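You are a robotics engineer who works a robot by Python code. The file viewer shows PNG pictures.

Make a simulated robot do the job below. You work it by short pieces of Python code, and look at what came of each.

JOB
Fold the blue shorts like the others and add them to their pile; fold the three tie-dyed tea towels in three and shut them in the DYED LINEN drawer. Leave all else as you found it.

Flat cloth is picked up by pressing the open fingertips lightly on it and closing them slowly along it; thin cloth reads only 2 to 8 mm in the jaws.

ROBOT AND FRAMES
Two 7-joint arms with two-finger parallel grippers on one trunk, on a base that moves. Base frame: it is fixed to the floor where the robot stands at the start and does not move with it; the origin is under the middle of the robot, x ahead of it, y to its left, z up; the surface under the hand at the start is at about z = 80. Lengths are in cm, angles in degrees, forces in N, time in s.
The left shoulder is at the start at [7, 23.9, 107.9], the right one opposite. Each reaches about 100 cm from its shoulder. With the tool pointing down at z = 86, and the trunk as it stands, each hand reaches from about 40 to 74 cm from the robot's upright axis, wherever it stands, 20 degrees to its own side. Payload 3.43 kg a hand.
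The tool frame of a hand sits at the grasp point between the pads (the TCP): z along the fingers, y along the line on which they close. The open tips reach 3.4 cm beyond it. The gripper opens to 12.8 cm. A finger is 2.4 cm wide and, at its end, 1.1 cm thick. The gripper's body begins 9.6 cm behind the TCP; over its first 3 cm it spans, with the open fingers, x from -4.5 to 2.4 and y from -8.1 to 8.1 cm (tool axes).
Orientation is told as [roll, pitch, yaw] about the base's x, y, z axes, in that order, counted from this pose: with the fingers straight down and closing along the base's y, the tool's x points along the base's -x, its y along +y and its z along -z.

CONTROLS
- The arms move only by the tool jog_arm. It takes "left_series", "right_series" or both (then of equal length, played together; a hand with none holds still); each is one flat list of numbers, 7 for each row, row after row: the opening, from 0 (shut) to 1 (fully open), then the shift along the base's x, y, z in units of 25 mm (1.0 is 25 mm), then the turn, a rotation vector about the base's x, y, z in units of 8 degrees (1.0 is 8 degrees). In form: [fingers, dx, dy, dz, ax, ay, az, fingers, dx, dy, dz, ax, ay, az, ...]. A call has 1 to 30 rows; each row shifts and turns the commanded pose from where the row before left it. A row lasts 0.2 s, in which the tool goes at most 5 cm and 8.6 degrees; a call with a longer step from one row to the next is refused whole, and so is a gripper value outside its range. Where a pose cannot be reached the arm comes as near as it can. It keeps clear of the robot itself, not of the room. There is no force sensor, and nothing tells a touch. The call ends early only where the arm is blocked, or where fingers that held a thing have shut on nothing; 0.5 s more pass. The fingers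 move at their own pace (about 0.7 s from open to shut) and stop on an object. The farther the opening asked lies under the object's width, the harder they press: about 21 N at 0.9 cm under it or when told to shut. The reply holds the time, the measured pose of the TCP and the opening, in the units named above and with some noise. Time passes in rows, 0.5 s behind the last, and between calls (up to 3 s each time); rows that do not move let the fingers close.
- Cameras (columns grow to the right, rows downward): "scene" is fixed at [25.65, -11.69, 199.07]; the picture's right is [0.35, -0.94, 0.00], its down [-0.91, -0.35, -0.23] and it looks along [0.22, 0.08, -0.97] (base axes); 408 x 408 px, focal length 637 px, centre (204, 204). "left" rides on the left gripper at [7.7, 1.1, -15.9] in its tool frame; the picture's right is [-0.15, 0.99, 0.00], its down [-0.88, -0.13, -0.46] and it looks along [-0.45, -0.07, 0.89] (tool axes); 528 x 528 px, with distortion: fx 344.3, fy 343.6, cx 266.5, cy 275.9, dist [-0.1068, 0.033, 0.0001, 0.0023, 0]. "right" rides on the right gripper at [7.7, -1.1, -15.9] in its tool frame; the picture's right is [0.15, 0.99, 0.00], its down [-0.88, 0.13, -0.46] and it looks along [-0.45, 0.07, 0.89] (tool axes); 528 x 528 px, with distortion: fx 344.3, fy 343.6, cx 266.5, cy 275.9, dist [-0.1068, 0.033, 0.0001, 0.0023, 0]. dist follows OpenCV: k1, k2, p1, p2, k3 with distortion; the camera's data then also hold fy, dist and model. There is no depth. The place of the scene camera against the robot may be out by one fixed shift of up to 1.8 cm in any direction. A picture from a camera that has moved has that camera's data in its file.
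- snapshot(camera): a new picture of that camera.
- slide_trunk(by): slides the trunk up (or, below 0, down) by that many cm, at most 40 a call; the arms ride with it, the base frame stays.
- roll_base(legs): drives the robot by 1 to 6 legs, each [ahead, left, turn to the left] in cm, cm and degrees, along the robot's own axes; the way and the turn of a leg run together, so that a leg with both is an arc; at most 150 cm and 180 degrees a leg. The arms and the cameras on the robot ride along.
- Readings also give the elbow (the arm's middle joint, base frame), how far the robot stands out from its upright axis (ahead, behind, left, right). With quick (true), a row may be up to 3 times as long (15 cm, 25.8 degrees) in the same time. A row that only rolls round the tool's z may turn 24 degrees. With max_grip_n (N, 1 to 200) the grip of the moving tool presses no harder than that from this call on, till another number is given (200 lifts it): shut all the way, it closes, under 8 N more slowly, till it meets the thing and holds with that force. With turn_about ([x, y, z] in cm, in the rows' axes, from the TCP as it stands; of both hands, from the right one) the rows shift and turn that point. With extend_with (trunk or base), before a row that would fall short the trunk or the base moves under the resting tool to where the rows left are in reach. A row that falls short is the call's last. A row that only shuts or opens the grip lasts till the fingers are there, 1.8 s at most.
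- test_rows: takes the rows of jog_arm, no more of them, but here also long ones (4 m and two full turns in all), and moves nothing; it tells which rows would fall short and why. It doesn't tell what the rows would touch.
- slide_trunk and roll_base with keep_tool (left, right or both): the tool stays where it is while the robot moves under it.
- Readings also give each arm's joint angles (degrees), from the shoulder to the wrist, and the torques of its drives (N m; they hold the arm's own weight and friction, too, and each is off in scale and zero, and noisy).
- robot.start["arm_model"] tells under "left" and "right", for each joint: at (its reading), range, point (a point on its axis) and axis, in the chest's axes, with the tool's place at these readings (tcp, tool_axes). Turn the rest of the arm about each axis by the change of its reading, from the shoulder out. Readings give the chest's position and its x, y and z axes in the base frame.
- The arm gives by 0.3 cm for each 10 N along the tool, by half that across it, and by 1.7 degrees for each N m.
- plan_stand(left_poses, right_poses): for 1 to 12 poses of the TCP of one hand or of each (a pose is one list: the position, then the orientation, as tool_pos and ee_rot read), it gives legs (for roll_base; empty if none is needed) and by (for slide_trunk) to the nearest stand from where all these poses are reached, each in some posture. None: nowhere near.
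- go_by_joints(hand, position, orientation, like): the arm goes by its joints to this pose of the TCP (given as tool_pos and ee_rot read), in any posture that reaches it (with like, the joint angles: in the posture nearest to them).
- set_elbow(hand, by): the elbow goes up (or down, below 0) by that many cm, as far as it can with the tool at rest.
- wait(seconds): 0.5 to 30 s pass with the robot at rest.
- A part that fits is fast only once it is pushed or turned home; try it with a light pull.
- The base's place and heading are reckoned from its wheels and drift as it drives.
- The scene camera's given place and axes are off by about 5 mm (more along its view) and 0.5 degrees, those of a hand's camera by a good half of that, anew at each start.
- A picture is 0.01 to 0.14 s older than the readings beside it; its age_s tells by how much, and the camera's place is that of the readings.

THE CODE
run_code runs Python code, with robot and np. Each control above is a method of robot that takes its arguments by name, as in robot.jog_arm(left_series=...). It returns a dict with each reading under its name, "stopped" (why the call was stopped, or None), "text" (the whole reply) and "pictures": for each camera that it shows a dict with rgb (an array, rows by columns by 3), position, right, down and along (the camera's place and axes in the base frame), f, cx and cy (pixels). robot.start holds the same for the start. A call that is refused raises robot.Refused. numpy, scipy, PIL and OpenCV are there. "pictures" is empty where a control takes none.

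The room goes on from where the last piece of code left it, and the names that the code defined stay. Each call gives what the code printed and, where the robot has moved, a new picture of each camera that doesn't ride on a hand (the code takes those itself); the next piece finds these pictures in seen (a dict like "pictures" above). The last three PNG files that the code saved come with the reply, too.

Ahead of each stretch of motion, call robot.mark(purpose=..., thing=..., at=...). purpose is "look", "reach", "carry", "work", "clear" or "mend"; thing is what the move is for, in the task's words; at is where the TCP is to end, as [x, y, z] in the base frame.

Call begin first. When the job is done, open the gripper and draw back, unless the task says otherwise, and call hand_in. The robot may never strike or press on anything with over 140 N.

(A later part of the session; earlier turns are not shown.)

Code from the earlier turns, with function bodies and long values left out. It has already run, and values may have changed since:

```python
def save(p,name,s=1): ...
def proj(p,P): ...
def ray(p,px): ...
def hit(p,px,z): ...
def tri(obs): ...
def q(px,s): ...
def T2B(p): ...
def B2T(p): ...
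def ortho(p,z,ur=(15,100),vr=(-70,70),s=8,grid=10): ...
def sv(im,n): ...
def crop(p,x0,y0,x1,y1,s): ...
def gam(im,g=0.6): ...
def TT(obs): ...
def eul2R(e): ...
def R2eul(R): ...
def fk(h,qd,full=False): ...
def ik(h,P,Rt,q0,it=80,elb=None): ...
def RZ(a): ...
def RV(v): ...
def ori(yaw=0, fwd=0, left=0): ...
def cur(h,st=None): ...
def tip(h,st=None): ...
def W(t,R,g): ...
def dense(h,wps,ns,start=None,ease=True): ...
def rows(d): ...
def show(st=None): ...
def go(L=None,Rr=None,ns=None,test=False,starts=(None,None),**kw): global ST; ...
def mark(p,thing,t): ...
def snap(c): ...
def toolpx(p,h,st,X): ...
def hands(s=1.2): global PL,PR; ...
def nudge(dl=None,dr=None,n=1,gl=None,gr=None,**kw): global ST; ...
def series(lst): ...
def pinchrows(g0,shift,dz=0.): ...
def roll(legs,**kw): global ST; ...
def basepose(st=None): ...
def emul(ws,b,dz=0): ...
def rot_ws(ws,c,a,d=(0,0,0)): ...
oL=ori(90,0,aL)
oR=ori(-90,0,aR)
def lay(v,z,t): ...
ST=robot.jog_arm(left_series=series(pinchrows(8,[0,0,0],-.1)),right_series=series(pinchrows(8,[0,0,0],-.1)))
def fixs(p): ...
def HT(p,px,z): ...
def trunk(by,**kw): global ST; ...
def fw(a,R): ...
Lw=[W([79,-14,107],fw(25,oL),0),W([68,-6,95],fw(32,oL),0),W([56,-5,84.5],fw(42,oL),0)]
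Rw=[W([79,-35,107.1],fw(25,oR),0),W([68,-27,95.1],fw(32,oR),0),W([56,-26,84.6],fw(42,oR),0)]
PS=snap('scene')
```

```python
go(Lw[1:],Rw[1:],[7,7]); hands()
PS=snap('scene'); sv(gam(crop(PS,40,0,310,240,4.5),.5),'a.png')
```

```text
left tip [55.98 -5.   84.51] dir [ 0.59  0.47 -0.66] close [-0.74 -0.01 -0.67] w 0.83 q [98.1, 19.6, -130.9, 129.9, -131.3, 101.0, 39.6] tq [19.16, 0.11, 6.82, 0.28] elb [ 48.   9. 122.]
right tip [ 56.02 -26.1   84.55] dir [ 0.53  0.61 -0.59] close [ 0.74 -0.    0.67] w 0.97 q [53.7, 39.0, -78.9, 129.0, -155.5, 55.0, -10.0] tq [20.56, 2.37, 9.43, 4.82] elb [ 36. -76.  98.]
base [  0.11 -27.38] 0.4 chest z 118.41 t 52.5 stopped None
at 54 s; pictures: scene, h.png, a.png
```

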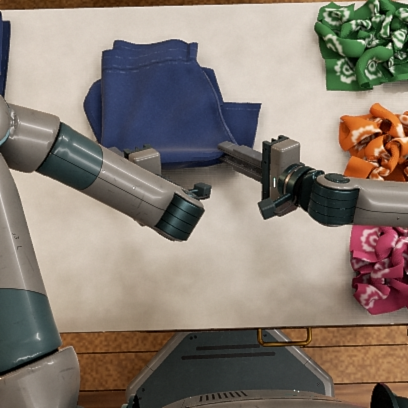

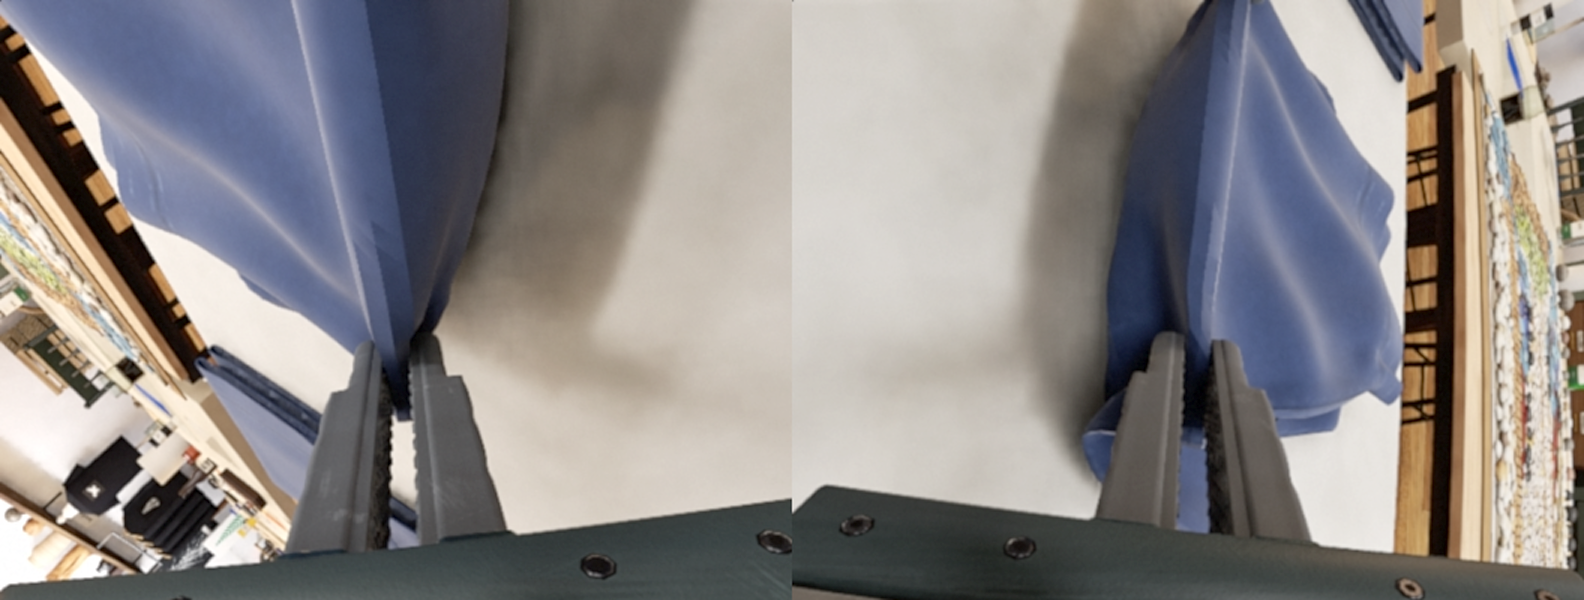

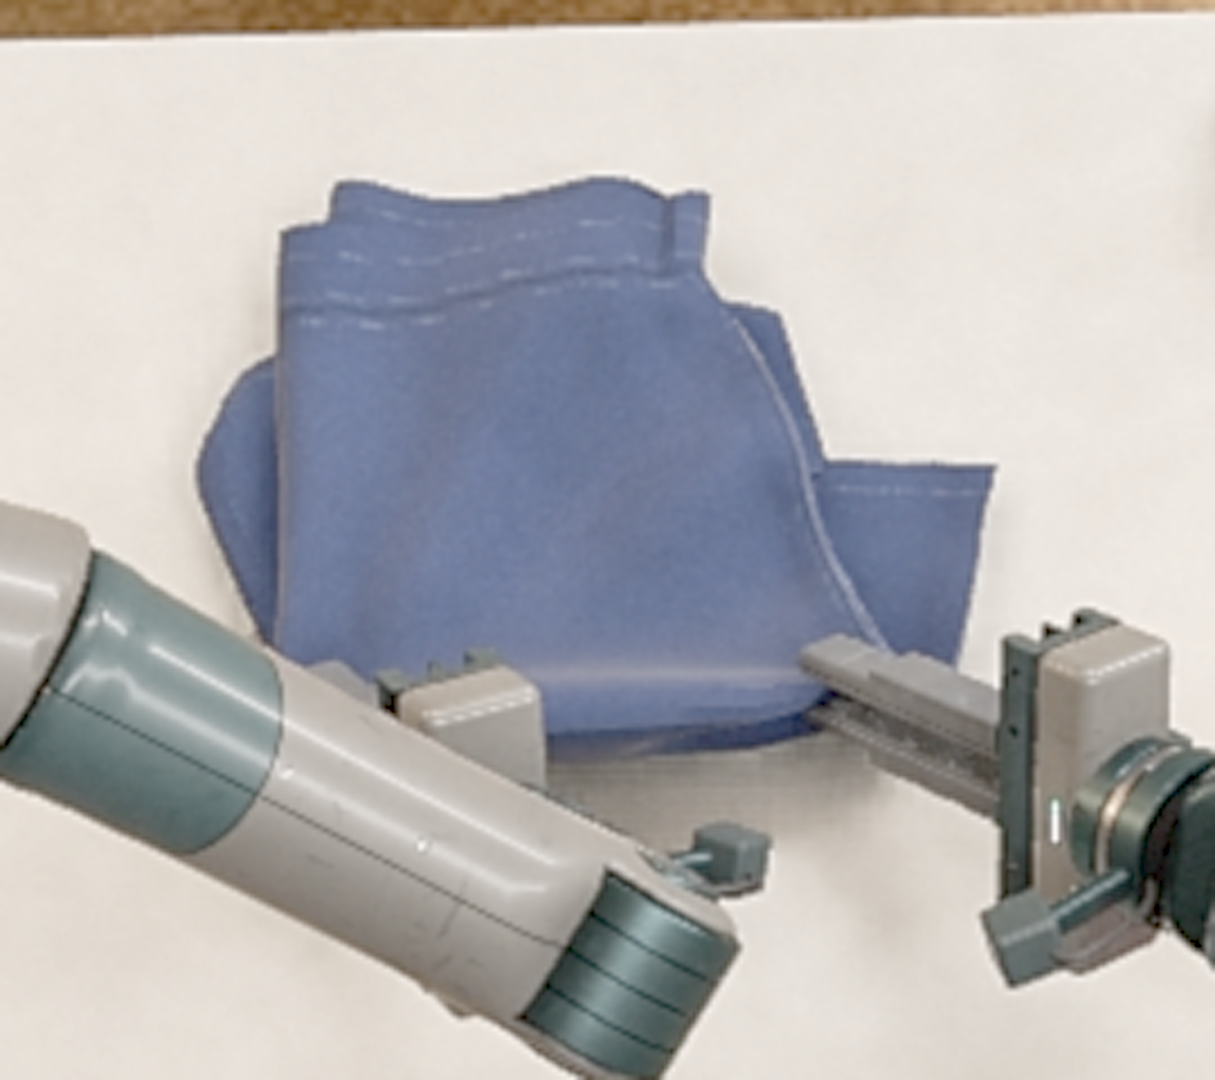

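```python
Lw=[W([54.5,-5,84.2],fw(42,oL),4),W([51.5,-7,89],fw(38,oL),5),W([64,8,99],ori(10,10,-10),6)]
Rw=[W([54.5,-26,84.3],fw(42,oR),4),W([52,-29,89],fw(38,oR),5),W([64,-31,99],ori(-10,10,15),6)]
mark('mend','blue shorts',[64,8,99])
go(Lw,Rw,[3,3,12],test=True)
go(Lw,Rw,[3,3,12]); hands()
PS=snap('scene'); sv(gam(crop(PS,40,0,310,240,4.5),.5),'a.png')
sv(gam(np.concatenate([ortho(PL,81.5,ur=(48,88),vr=(-36,8),s=16,grid=5),ortho(PR,81.5,ur=(48,88),vr=(-36,8),s=16,grid=5)],1),.55),'b.png')
```

```text
left_series 18 max step 3.86 7.81
right_series 18 max step 2.66 6.09
every row is in reach
left tip [64.07  8.02 98.92] dir [ 0.17 -0.18 -0.97] close [-0.16  0.97 -0.21] w 5.92 q [118.6, 56.5, -120.6, 99.4, -73.6, 67.2, -133.0] tq [16.54, -7.04, 10.44, -3.13] elb [ 30.  31. 129.]
right tip [ 63.93 -30.83  99.05] dir [ 0.17  0.26 -0.95] close [0.14 0.95 0.28] w 5.96 q [96.3, 28.7, -88.7, 101.3, -89.0, 75.8, -96.9] tq [29.81, -0.45, 11.58, -0.89] elb [ 46. -69. 123.]
base [  0.11 -27.38] 0.4 chest z 118.39 t 58.8 stopped None
at 59 s; pictures: scene, h.png, a.png, b.png
```

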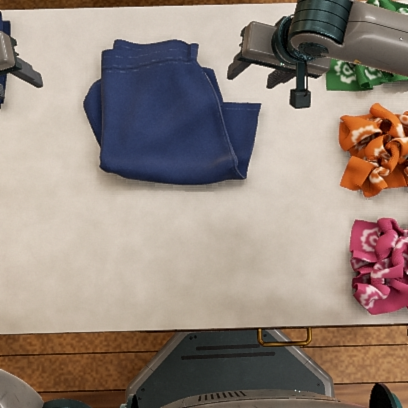

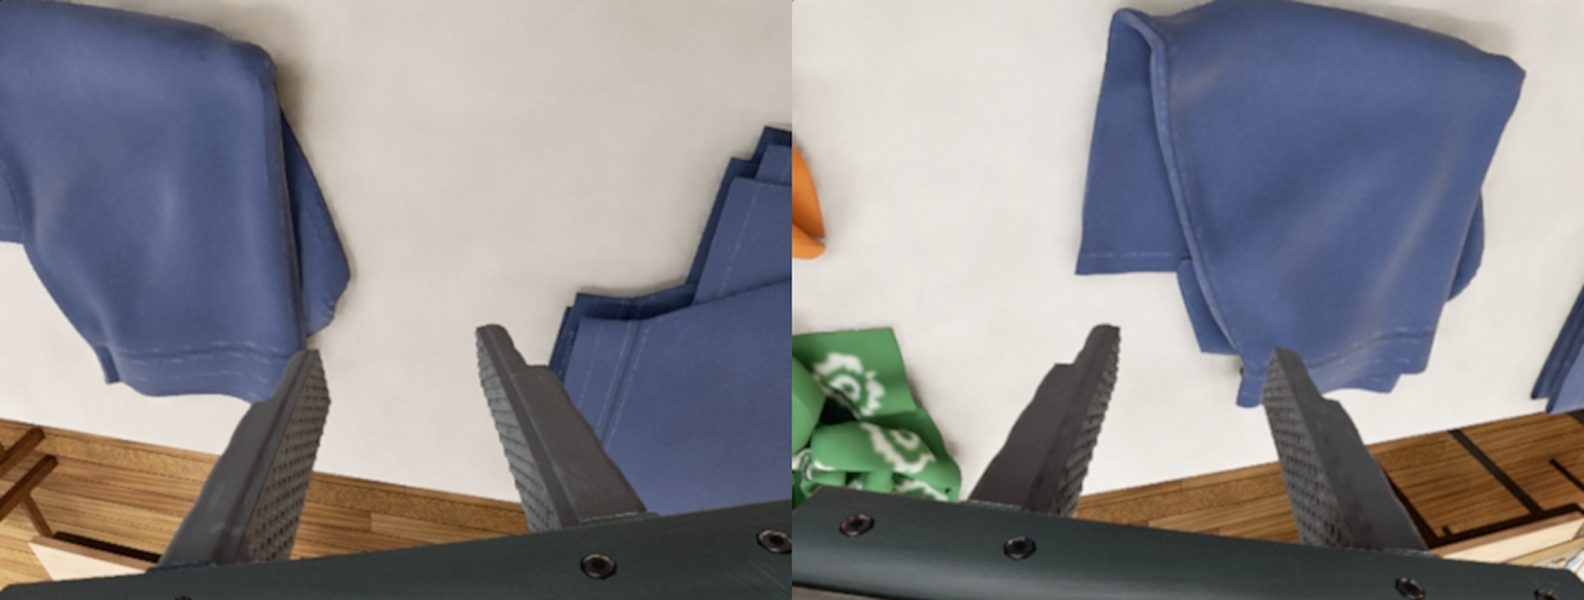

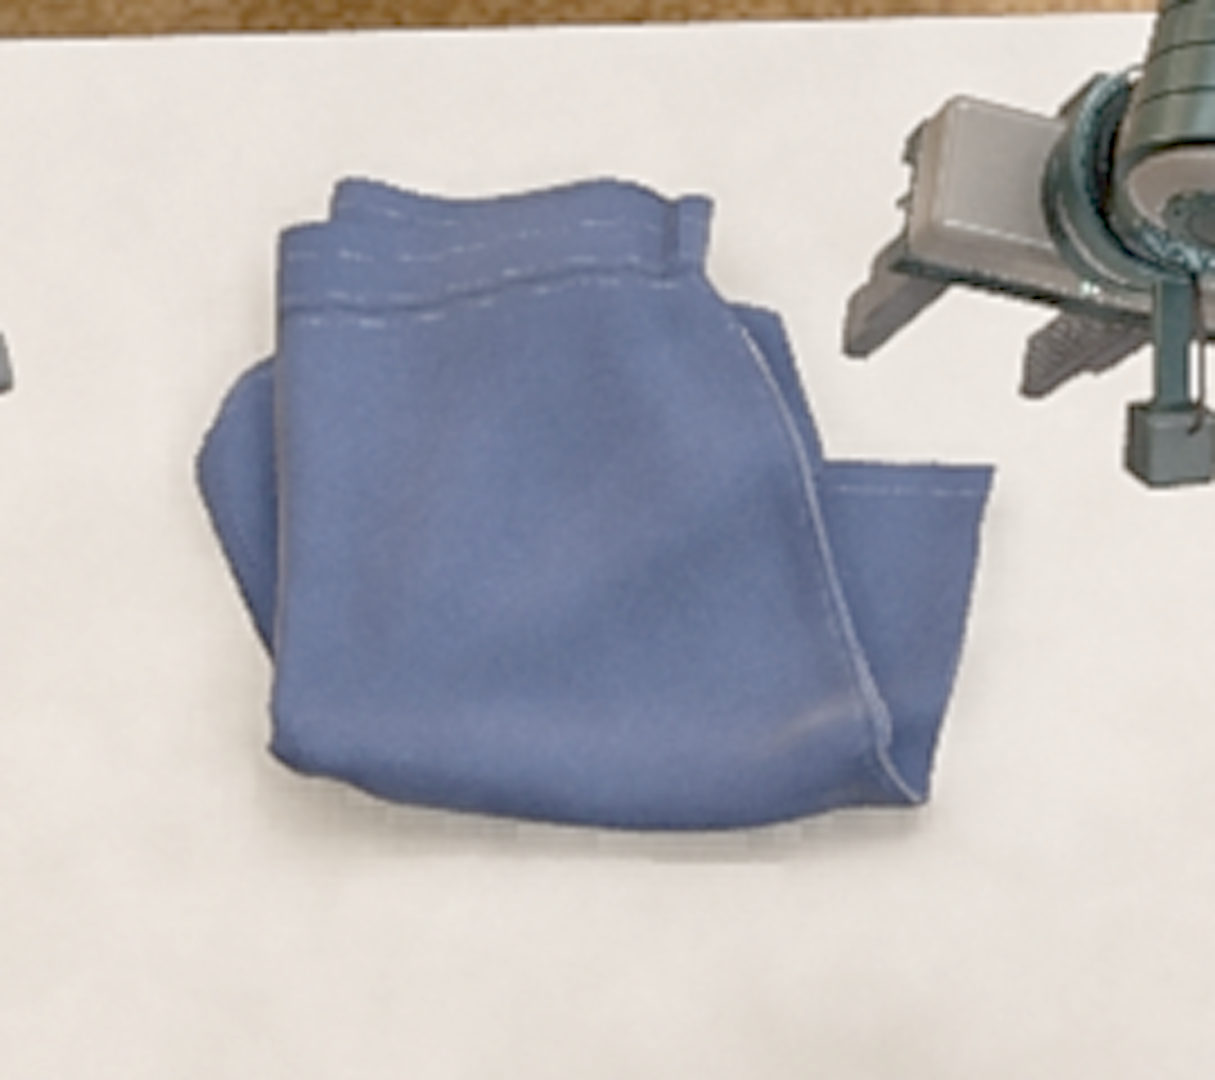

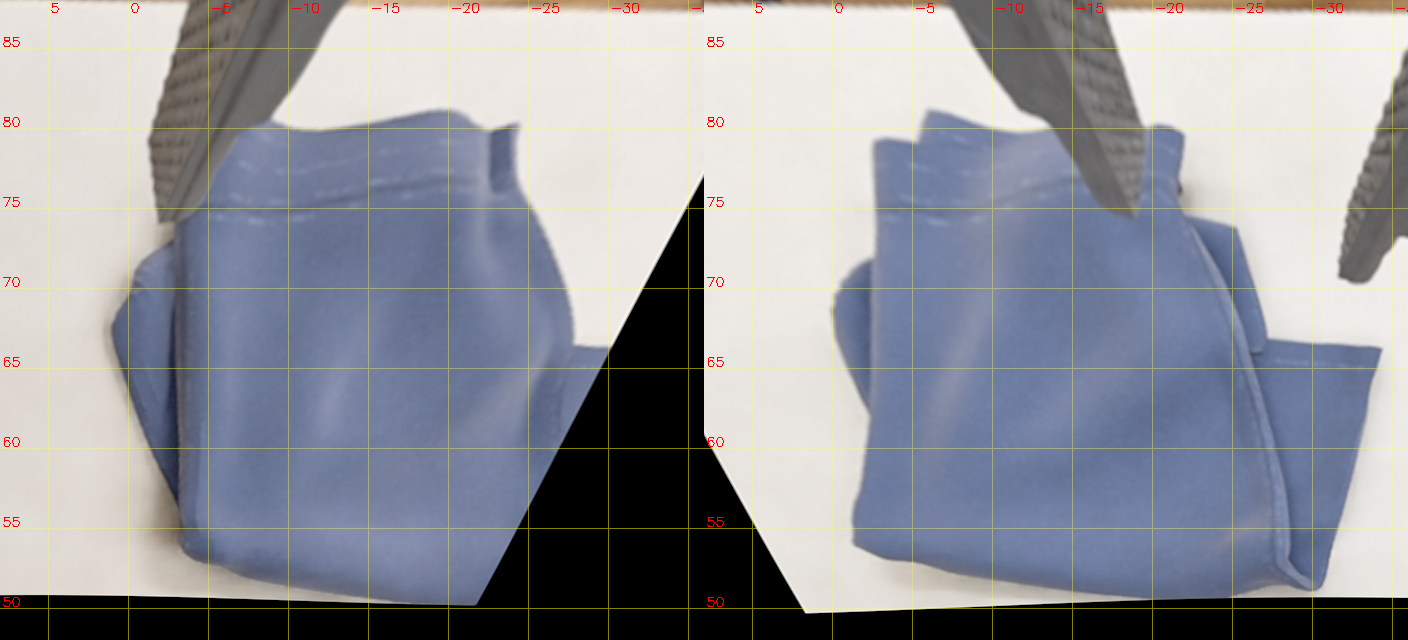

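```python
sv(gam(crop(PR,240,160,440,290,6),.5),'a.png')
sv(gam(crop(PL,40,170,250,290,6),.5),'b.png')
F=fixs(PS)
print('outer waist corner',TT([(PL,q((106,383),1.5)),(PR,q((1237-792,404),1.5))]))
print('centre fold',TT([(F,(102.5,51.3)),(PR,q((1425-792,371),1.5))]))
print('inner',TT([(F,(114.5,40.3)),(PR,q((1390-792,392),1.5))]))
print('piece',TT([(F,(213,69.3)),(PR,q((1202-792,351),1.5))]))
```

```text
outer waist corner (array([ 78.62, -22.49,  83.2 ]), array([0.25, 0.25]))
centre fold (array([78.84, -2.41, 81.39]), array([0.42, 0.42]))
inner (array([81.95, -4.62, 79.93]), array([0.39, 0.39]))
piece (array([ 74.94, -24.53,  79.37]), array([0.07, 0.07]))
at 59 s; pictures: a.png, b.png
```

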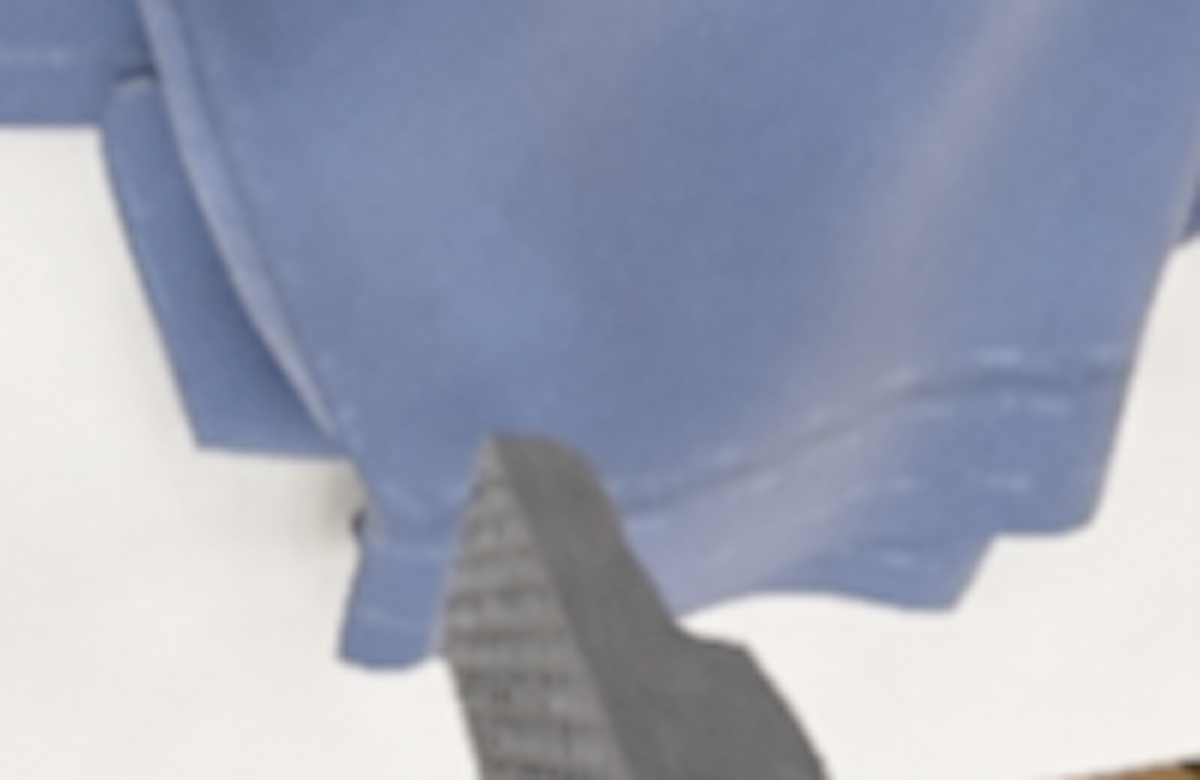

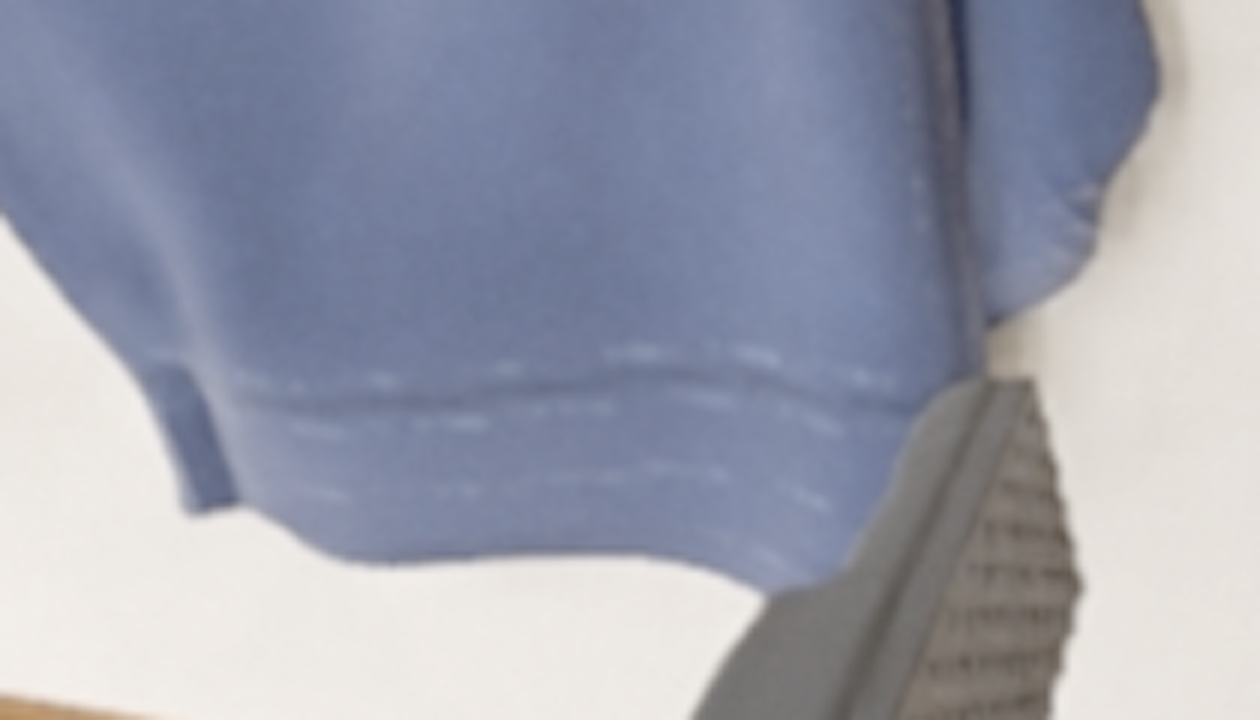

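```python
mark('mend','blue shorts',[79,-31,87])
Lw=[W([78,-3,87],ori(0,22,-12),8)]; Rw=[W([79,-31,87],ori(0,15,58),9)]
go(Lw,Rw,[8],test=True)
go(Lw,Rw,[8]); hands()
sv(gam(crop(PR,180,80,460,300,4.5),.45),'a.png')
sv(gam(crop(PL,60,80,400,300,4),.5),'b.png')
```

```text
left_series 8 max step 2.63 2.03
right_series 8 max step 2.61 5.46
every row is in reach
left tip [78.01 -3.08 87.11] dir [ 0.37 -0.2  -0.91] close [ 0.04  0.98 -0.2 ] w 8.03 q [101.5, 38.3, -120.3, 84.8, -86.2, 43.9, -134.1] tq [22.68, -1.0, 9.53, -3.19] elb [ 42.  21. 124.]
right tip [ 79.04 -31.12  87.  ] dir [ 0.22  0.84 -0.5 ] close [-0.12  0.53  0.84] w 9.05 q [63.7, 28.4, -65.6, 65.3, -65.2, 51.0, -167.0] tq [31.24, 2.23, 9.66, 5.03] elb [ 43. -69. 102.]
base [  0.11 -27.38] 0.4 chest z 118.36 t 60.9 stopped None
at 61 s; pictures: scene, h.png, a.png, b.png
```

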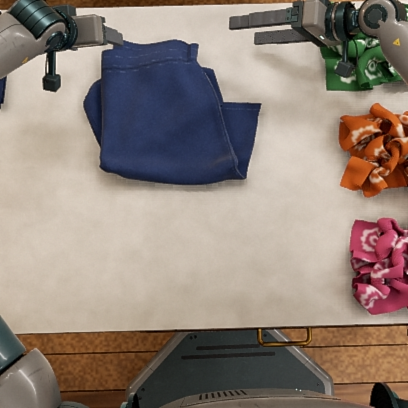

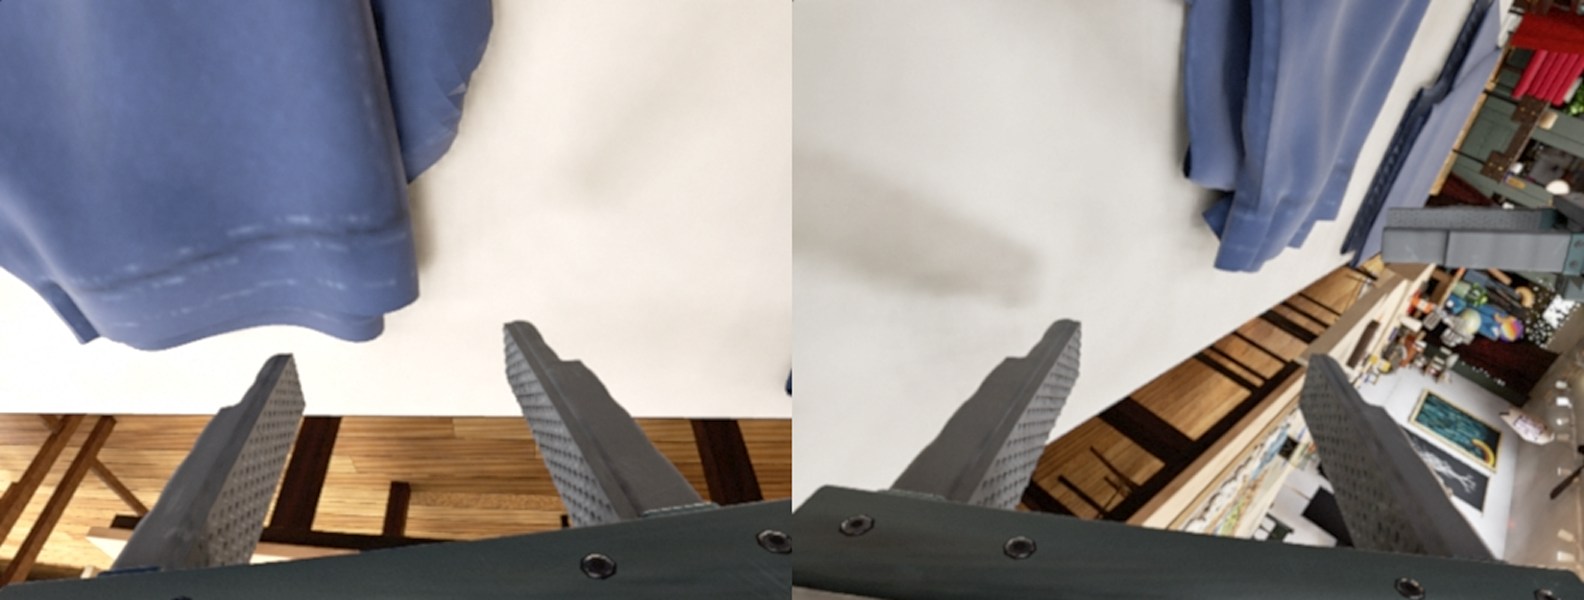

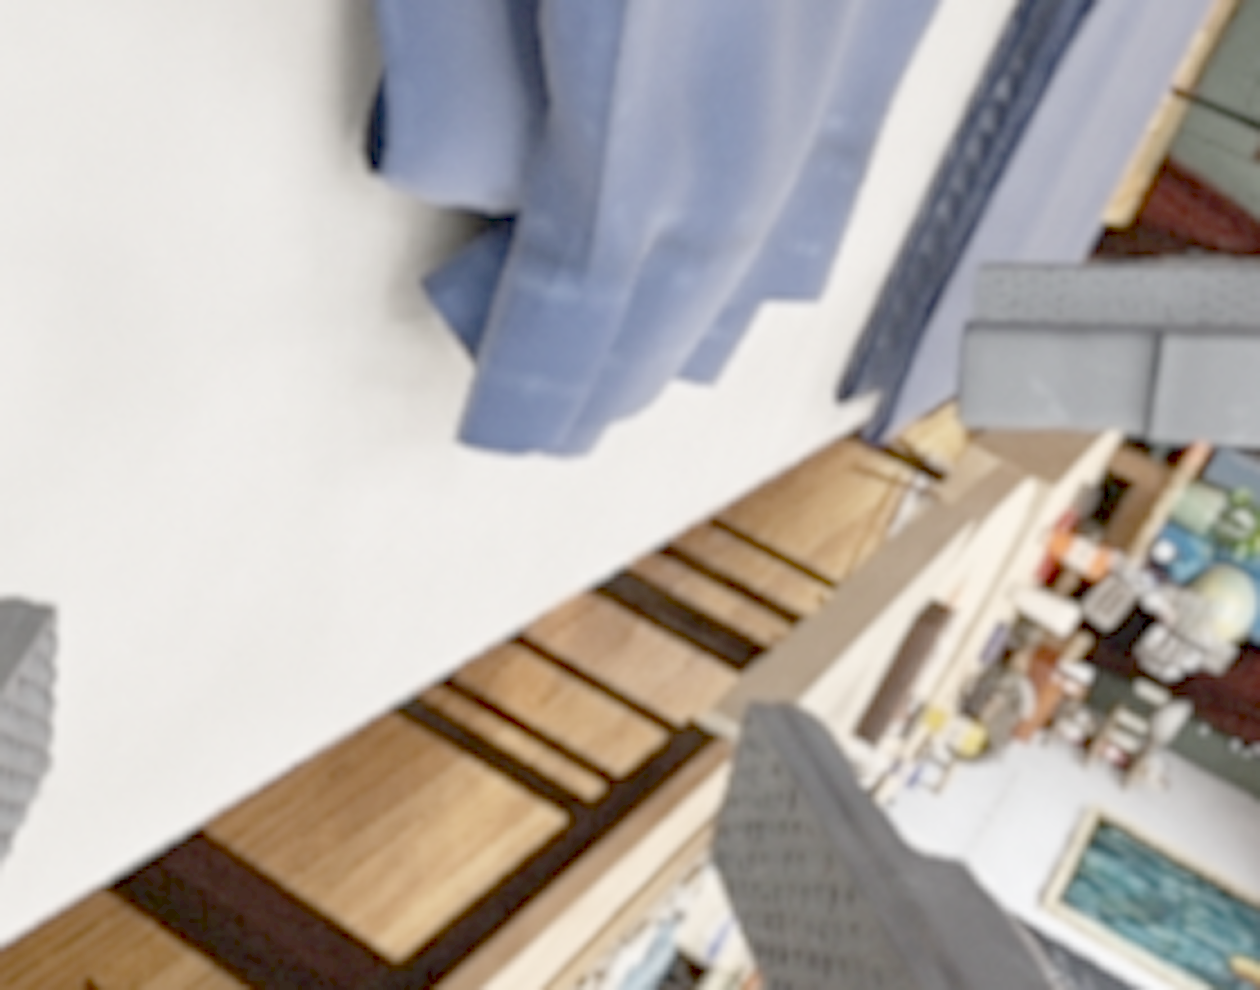

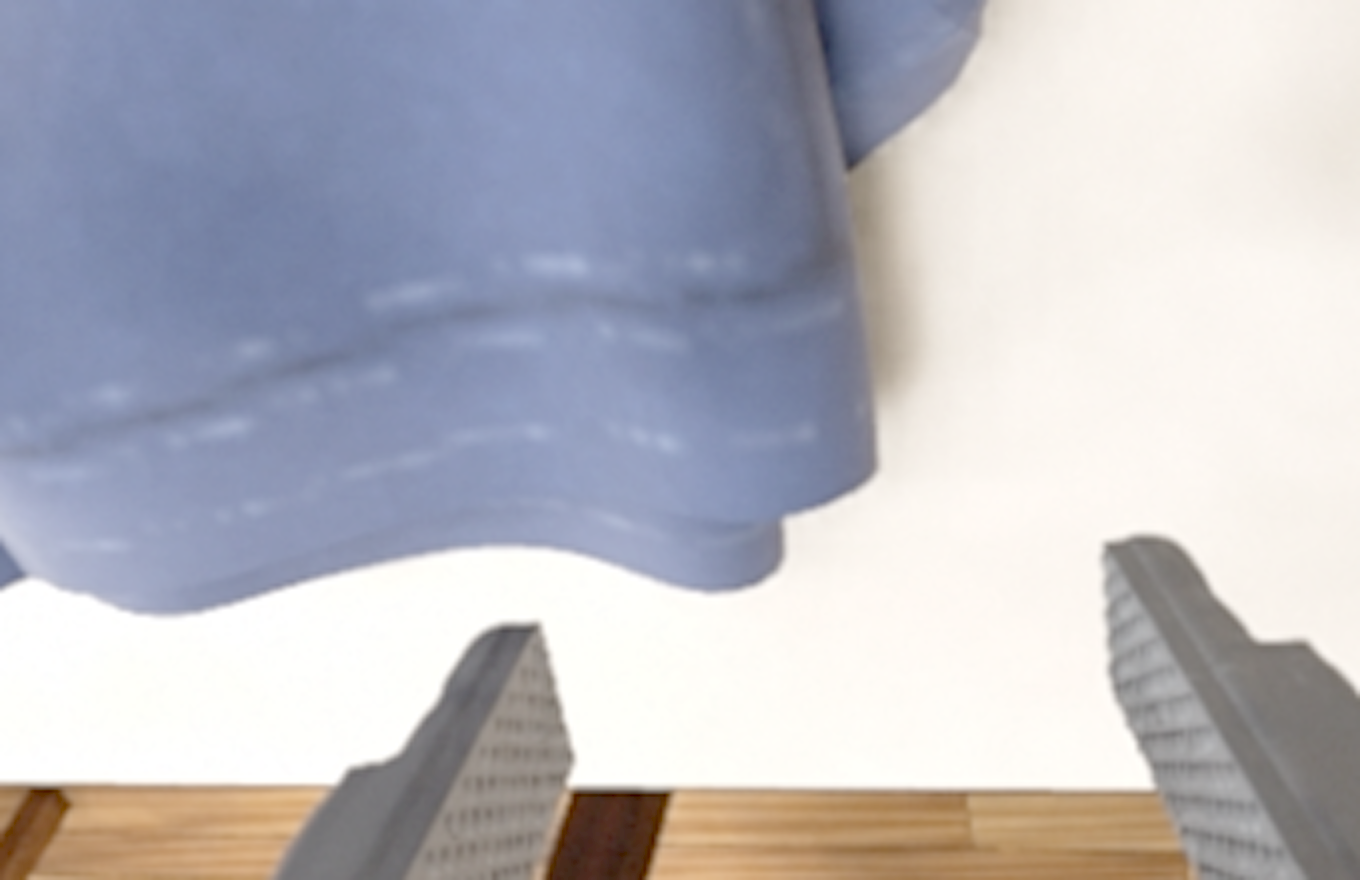

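```python
def c2(px,o,s): return (o[0]+(px[0]+.5)/s-.5,o[1]+(px[1]+.5)/s-.5)
for px in[(424,284),(474,358),(510,220),(372,165)]: print(px,HT(PR,c2(px,(180,80),4.5),80.3),HT(PR,c2(px,(180,80),4.5),81.3))
print('outer corner',TT([(PR,c2((461,438),(180,80),4.5)),(PL,q((84,343),1.5))]))
print('cf',TT([(PR,c2((820,298),(180,80),4.5)),(PL,c2((876,468),(60,80),4))]))
print('cf inner',TT([(PR,c2((715,381),(180,80),4.5)),(PL,c2((760,585),(60,80),4))]))
sv(gam(np.concatenate([ortho(PL,81.5,ur=(64,88),vr=(-30,6),s=20,grid=2),ortho(PR,80.5,ur=(64,88),vr=(-30,6),s=20,grid=2)],1),.55),'b.png')
sv(gam(crop(PR,250,100,340,190,12),.45),'a.png')
```

```text
(424, 284) [ 76.8 -21.1  80.3] [ 76.1 -23.   81.3]
(474, 358) [ 78.8 -18.   80.3] [ 78.  -20.1  81.3]
(510, 220) [ 75.8 -18.4  80.3] [ 75.2 -20.4  81.3]
(372, 165) [ 74.3 -24.   80.3] [ 73.9 -25.6  81.3]
outer corner (array([ 78.76, -22.57,  82.88]), array([0.3, 0.3]))
cf (array([78.28, -2.93, 82.49]), array([0.36, 0.36]))
cf inner (array([81.06, -5.8 , 81.68]), array([0.02, 0.02]))
at 61 s; pictures: b.png, a.png
```

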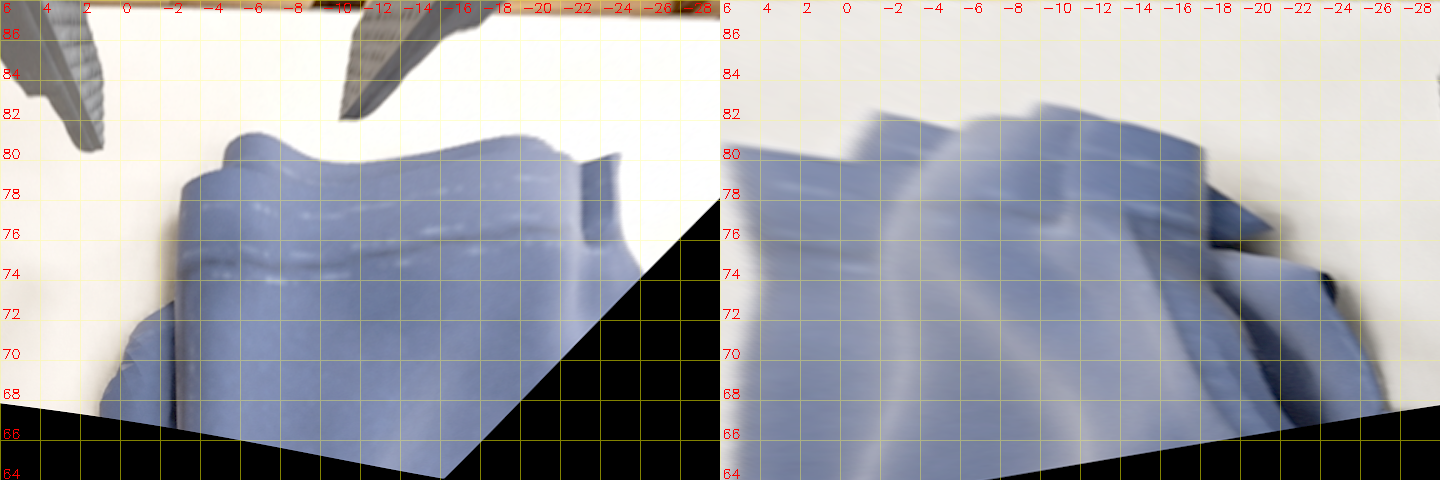

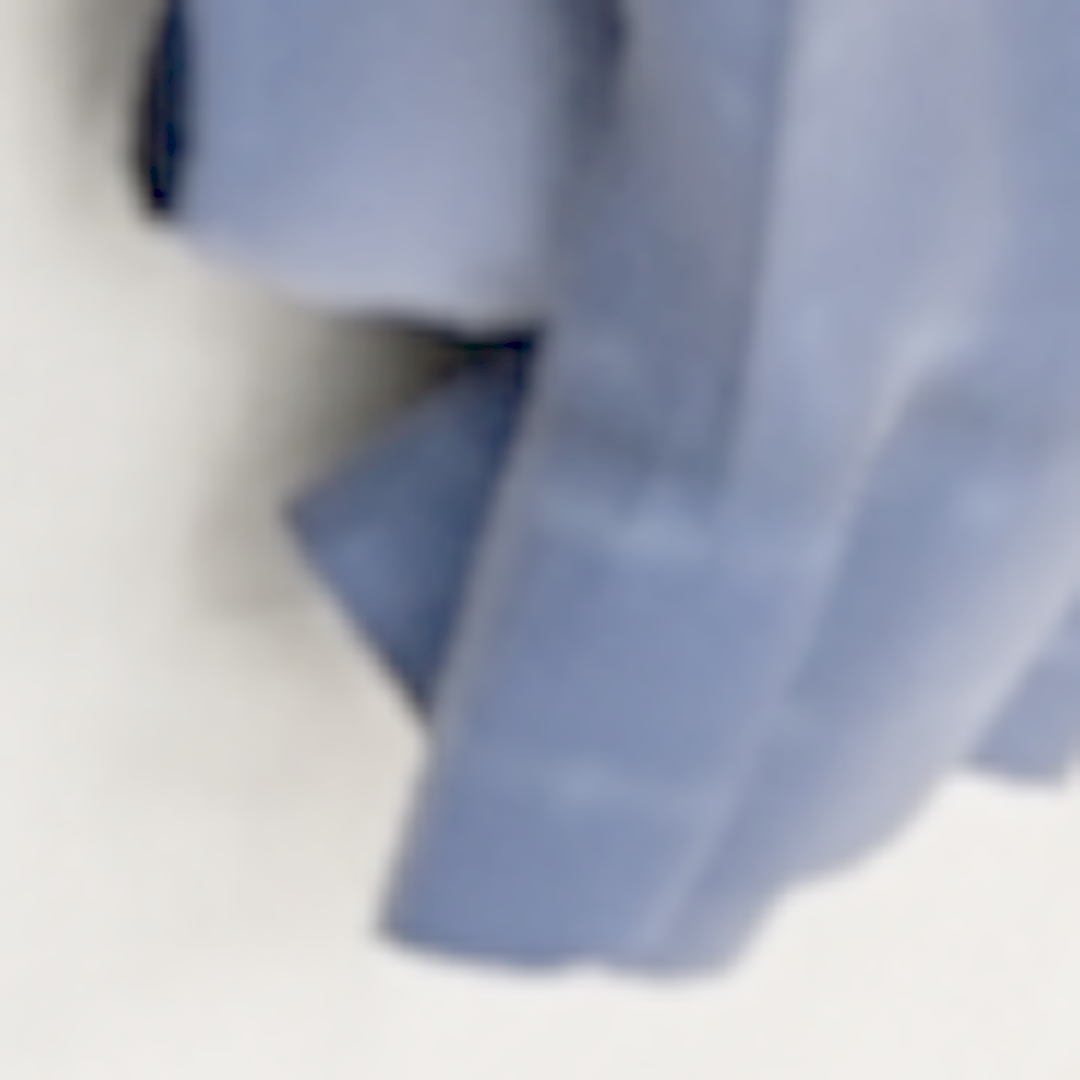

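```python
oG=ori(8,25,45)
print(np.round(oG,2))
Lw=[W([75,-15,92],ori(4,22,20),5),W([75.5,-24.5,86],oG,4),W([77,-20,82.8],oG,4)]
Rw=[W([72,-39,93],ori(0,15,45),7),W([66,-48,100],ori(0,15,30),6),W([66,-48,100],ori(0,15,30),6)]
go(Lw,Rw,[5,5,3],test=True)
go(Lw+[W([74,-13,92],ori(4,22,20),0),W([68,-4,94],ori(0,15,-25),0)],Rw+[W([66,-48,100],ori(0,15,30),6),W([76,-26,88],ori(0,20,10),6)],[5,5,3,5,6],test=True)
```

```text
[[-0.88 -0.29  0.38]
 [ 0.06  0.73  0.68]
 [-0.47  0.62 -0.62]]
left_series 13 max step 3.62 6.23
right_series 13 max step 3.37 2.99
left hand would fall short: row 9, 10 (row 9: the arm would meet the other arm; short by 0.5 cm and 1.0 degrees; another posture of the arm reaches the last pose; with extend_with the robot looks for a place from which the rows are in reach)
left_series 24 max step 3.62 7.47
right_series 24 max step 6.95 3.42
left hand would fall short: row 9, 10, 11, 12, 13 (row 9: the arm would meet the other arm; short by 0.5 cm and 1.0 degrees; another posture of the arm reaches the last pose; with extend_with the robot looks for a place from which the rows are in reach)
at 61 s; pictures: scene
```

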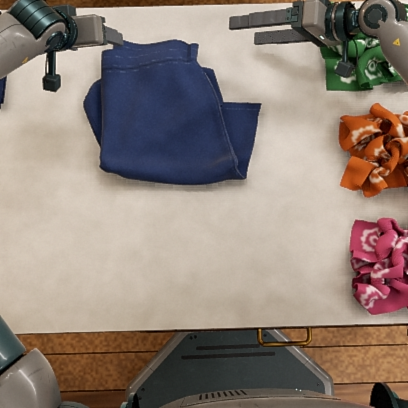

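```python
Rw=[W([68,-46,96],ori(0,15,38),7),W([63,-56,100],ori(0,12,20),6)]
go(Lw,Rw+Rw[-1:],[5,5,3],test=True)
mark('mend','blue shorts',[77,-20,82.8])
go(Lw[:2],Rw,[5,5]); hands()
sv(gam(crop(PL,140,60,420,300,4.5),.45),'a.png')
```

```text
left_series 13 max step 3.62 6.23
right_series 13 max step 4.9 4.01
every row is in reach
left tip [ 75.46 -24.41  86.03] dir [ 0.38  0.68 -0.62] close [-0.28  0.73  0.62] w 3.94 q [91.1, -14.9, -125.0, 53.1, -107.6, 95.4, -101.8] tq [24.87, 0.72, 5.82, -3.89] elb [ 48. -17. 117.]
right tip [ 62.95 -55.96 100.  ] dir [ 0.21  0.34 -0.92] close [-0.04  0.94  0.34] w 6.16 q [88.4, 59.2, -77.1, 105.3, -82.8, 78.2, -133.8] tq [23.36, -1.42, 10.74, 0.43] elb [ 32. -86. 118.]
base [  0.11 -27.38] 0.4 chest z 118.33 t 64.8 stopped None
at 65 s; pictures: scene, h.png, a.png
```

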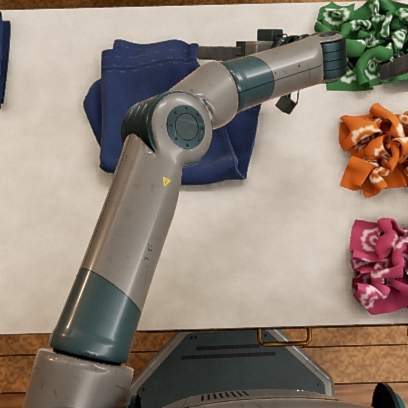

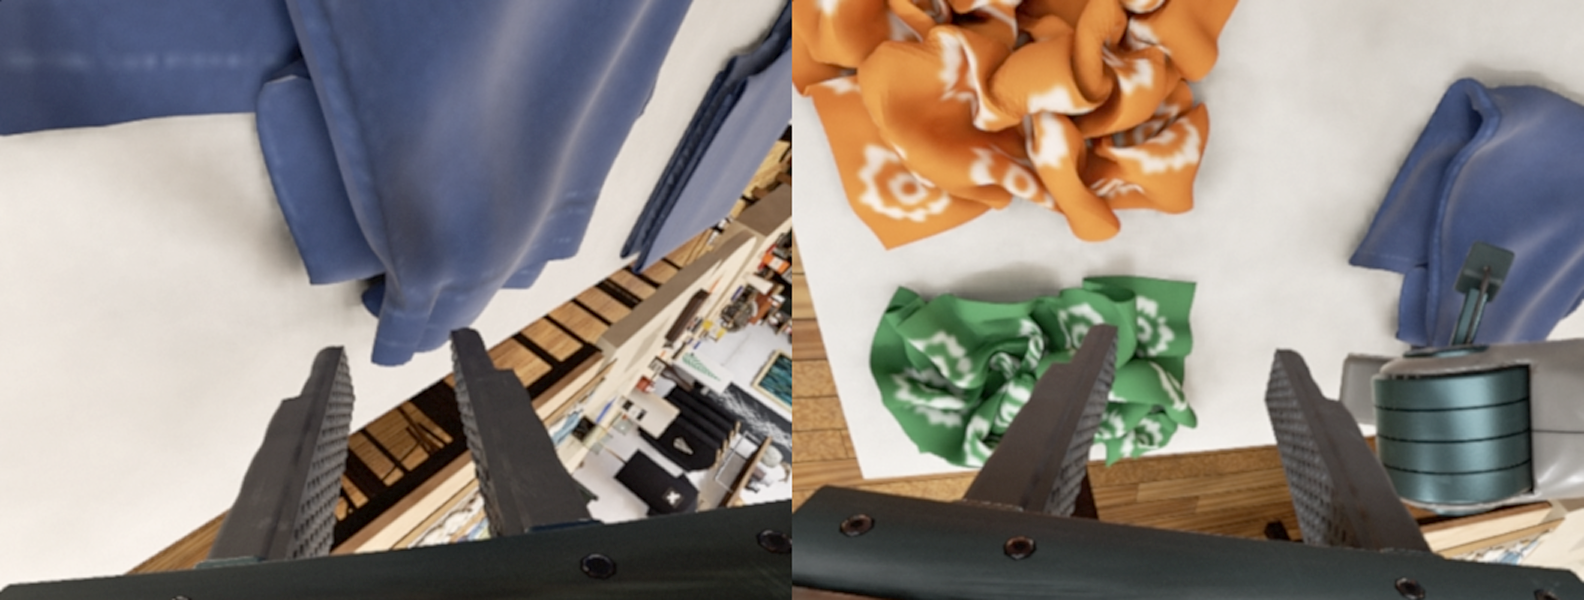

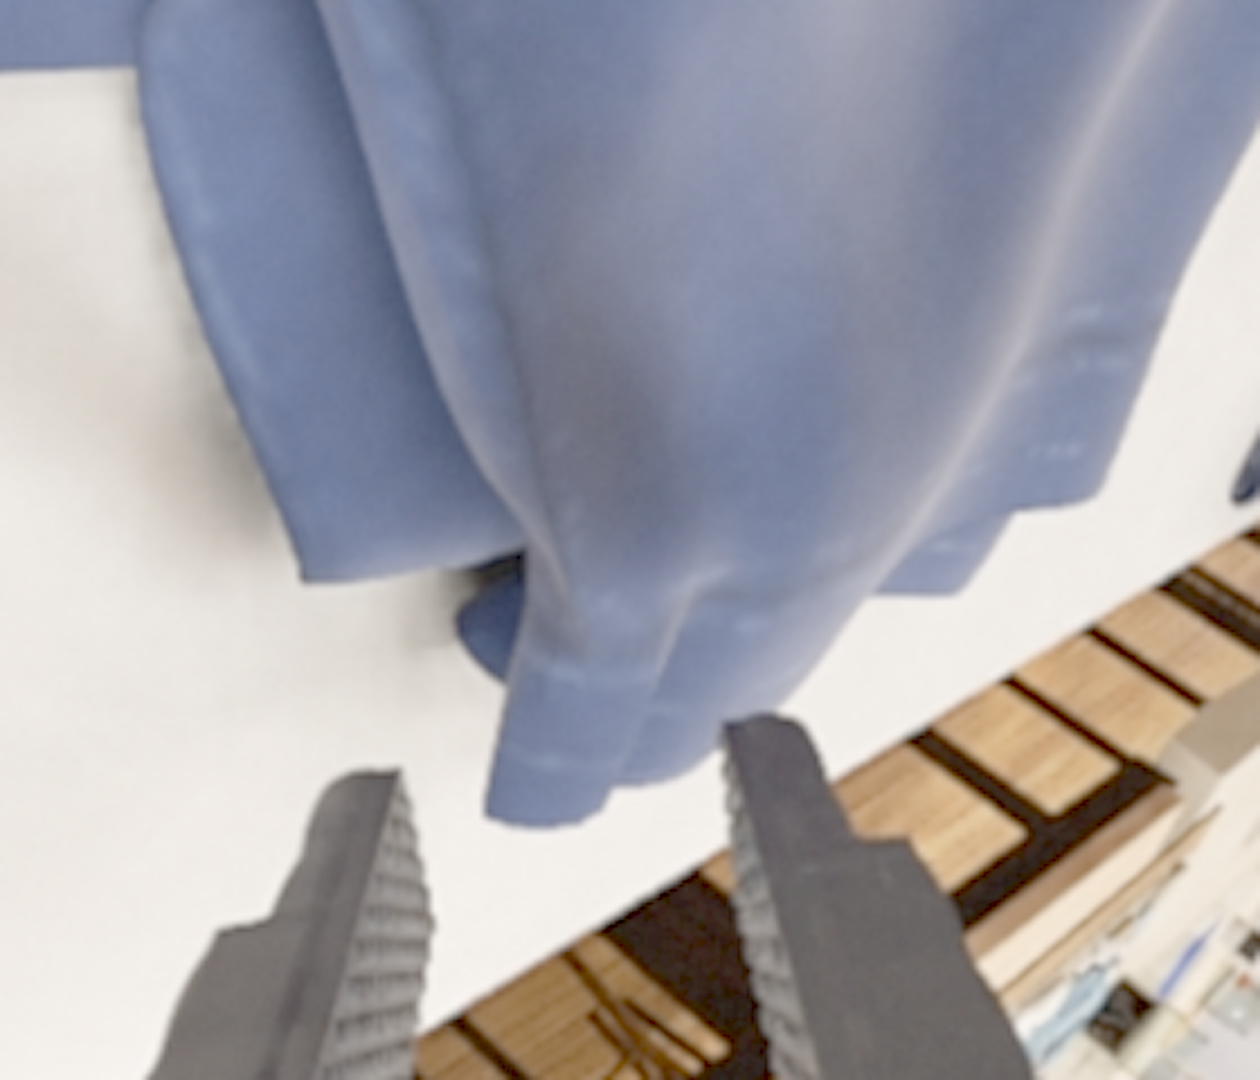

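```python
TOWV=PR
go([W([77.3,-24,83.1],oG,3.4),W([77.7,-19.4,82.9],oG,3.4),W([77.7,-19.4,82.9],oG,0),W([77.7,-19.4,82.9],oG,0)],None,[2,4,3,1]); hands()
```

```text
left tip [ 77.73 -19.39  82.85] dir [ 0.38  0.69 -0.62] close [-0.29  0.72  0.63] w 0.36 q [87.3, -10.1, -124.0, 52.4, -113.6, 92.9, -103.4] tq [25.73, 0.72, 6.05, -4.15] elb [ 48. -14. 115.]
right tip [ 62.96 -55.95 100.03] dir [ 0.21  0.34 -0.92] close [-0.04  0.94  0.34] w 6.16 q [88.3, 59.2, -77.1, 105.3, -82.8, 78.2, -133.8] tq [22.57, -0.78, 11.64, -0.03] elb [ 32. -87. 118.]
base [  0.11 -27.38] 0.4 chest z 118.38 t 72.7 stopped None
at 73 s; pictures: scene, h.png
```

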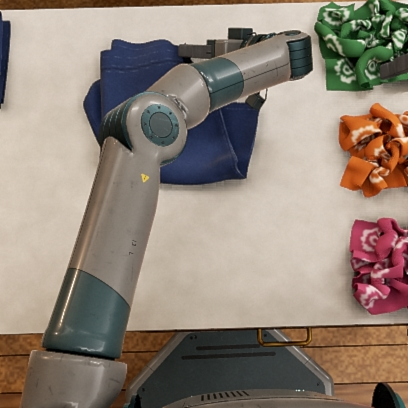

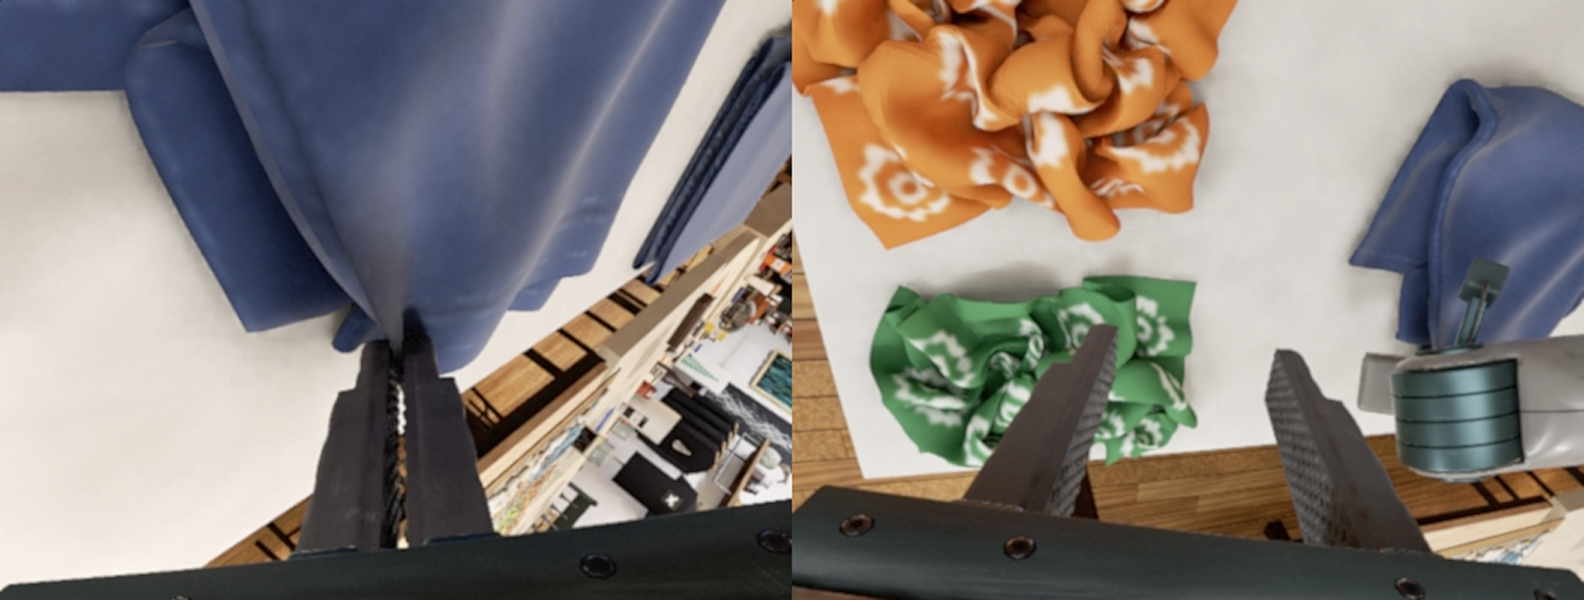

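```python
mark('mend','blue shorts',[69,-3,94])
Lw=[W([75,-14,91],ori(4,22,22),0),W([69,-3,94],ori(0,15,-25),0)]
Rw=[W([66,-48,99],ori(0,15,25),6),W([72,-33,93],ori(0,18,22),6)]
go(Lw,Rw,[5,7],test=True)
go(Lw,Rw,[5,7]); hands()
PS=snap('scene'); sv(gam(crop(PS,40,0,310,240,4.5),.5),'a.png')
sv(gam(ortho(PR,81,ur=(55,90),vr=(-36,4),s=24,grid=2),.5),'b.png')
```

```text
left_series 12 max step 2.59 6.69
right_series 12 max step 2.89 1.12
every row is in reach
left tip [68.95 -2.89 94.06] dir [ 0.25 -0.42 -0.87] close [ 0.05  0.9  -0.42] w 0.36 q [92.7, 53.6, -94.7, 96.8, -79.5, 59.1, -139.4] tq [18.99, -0.26, 11.17, -1.55] elb [ 35.  29. 119.]
right tip [ 72.02 -32.88  92.96] dir [ 0.3   0.37 -0.88] close [-0.05  0.93  0.37] w 6.16 q [83.7, 31.7, -82.5, 94.6, -101.2, 66.7, -116.3] tq [30.86, -1.54, 11.23, 1.51] elb [ 45. -71. 115.]
base [  0.11 -27.38] 0.4 chest z 118.31 t 75.8 stopped None
at 76 s; pictures: scene, h.png, a.png, b.png
```

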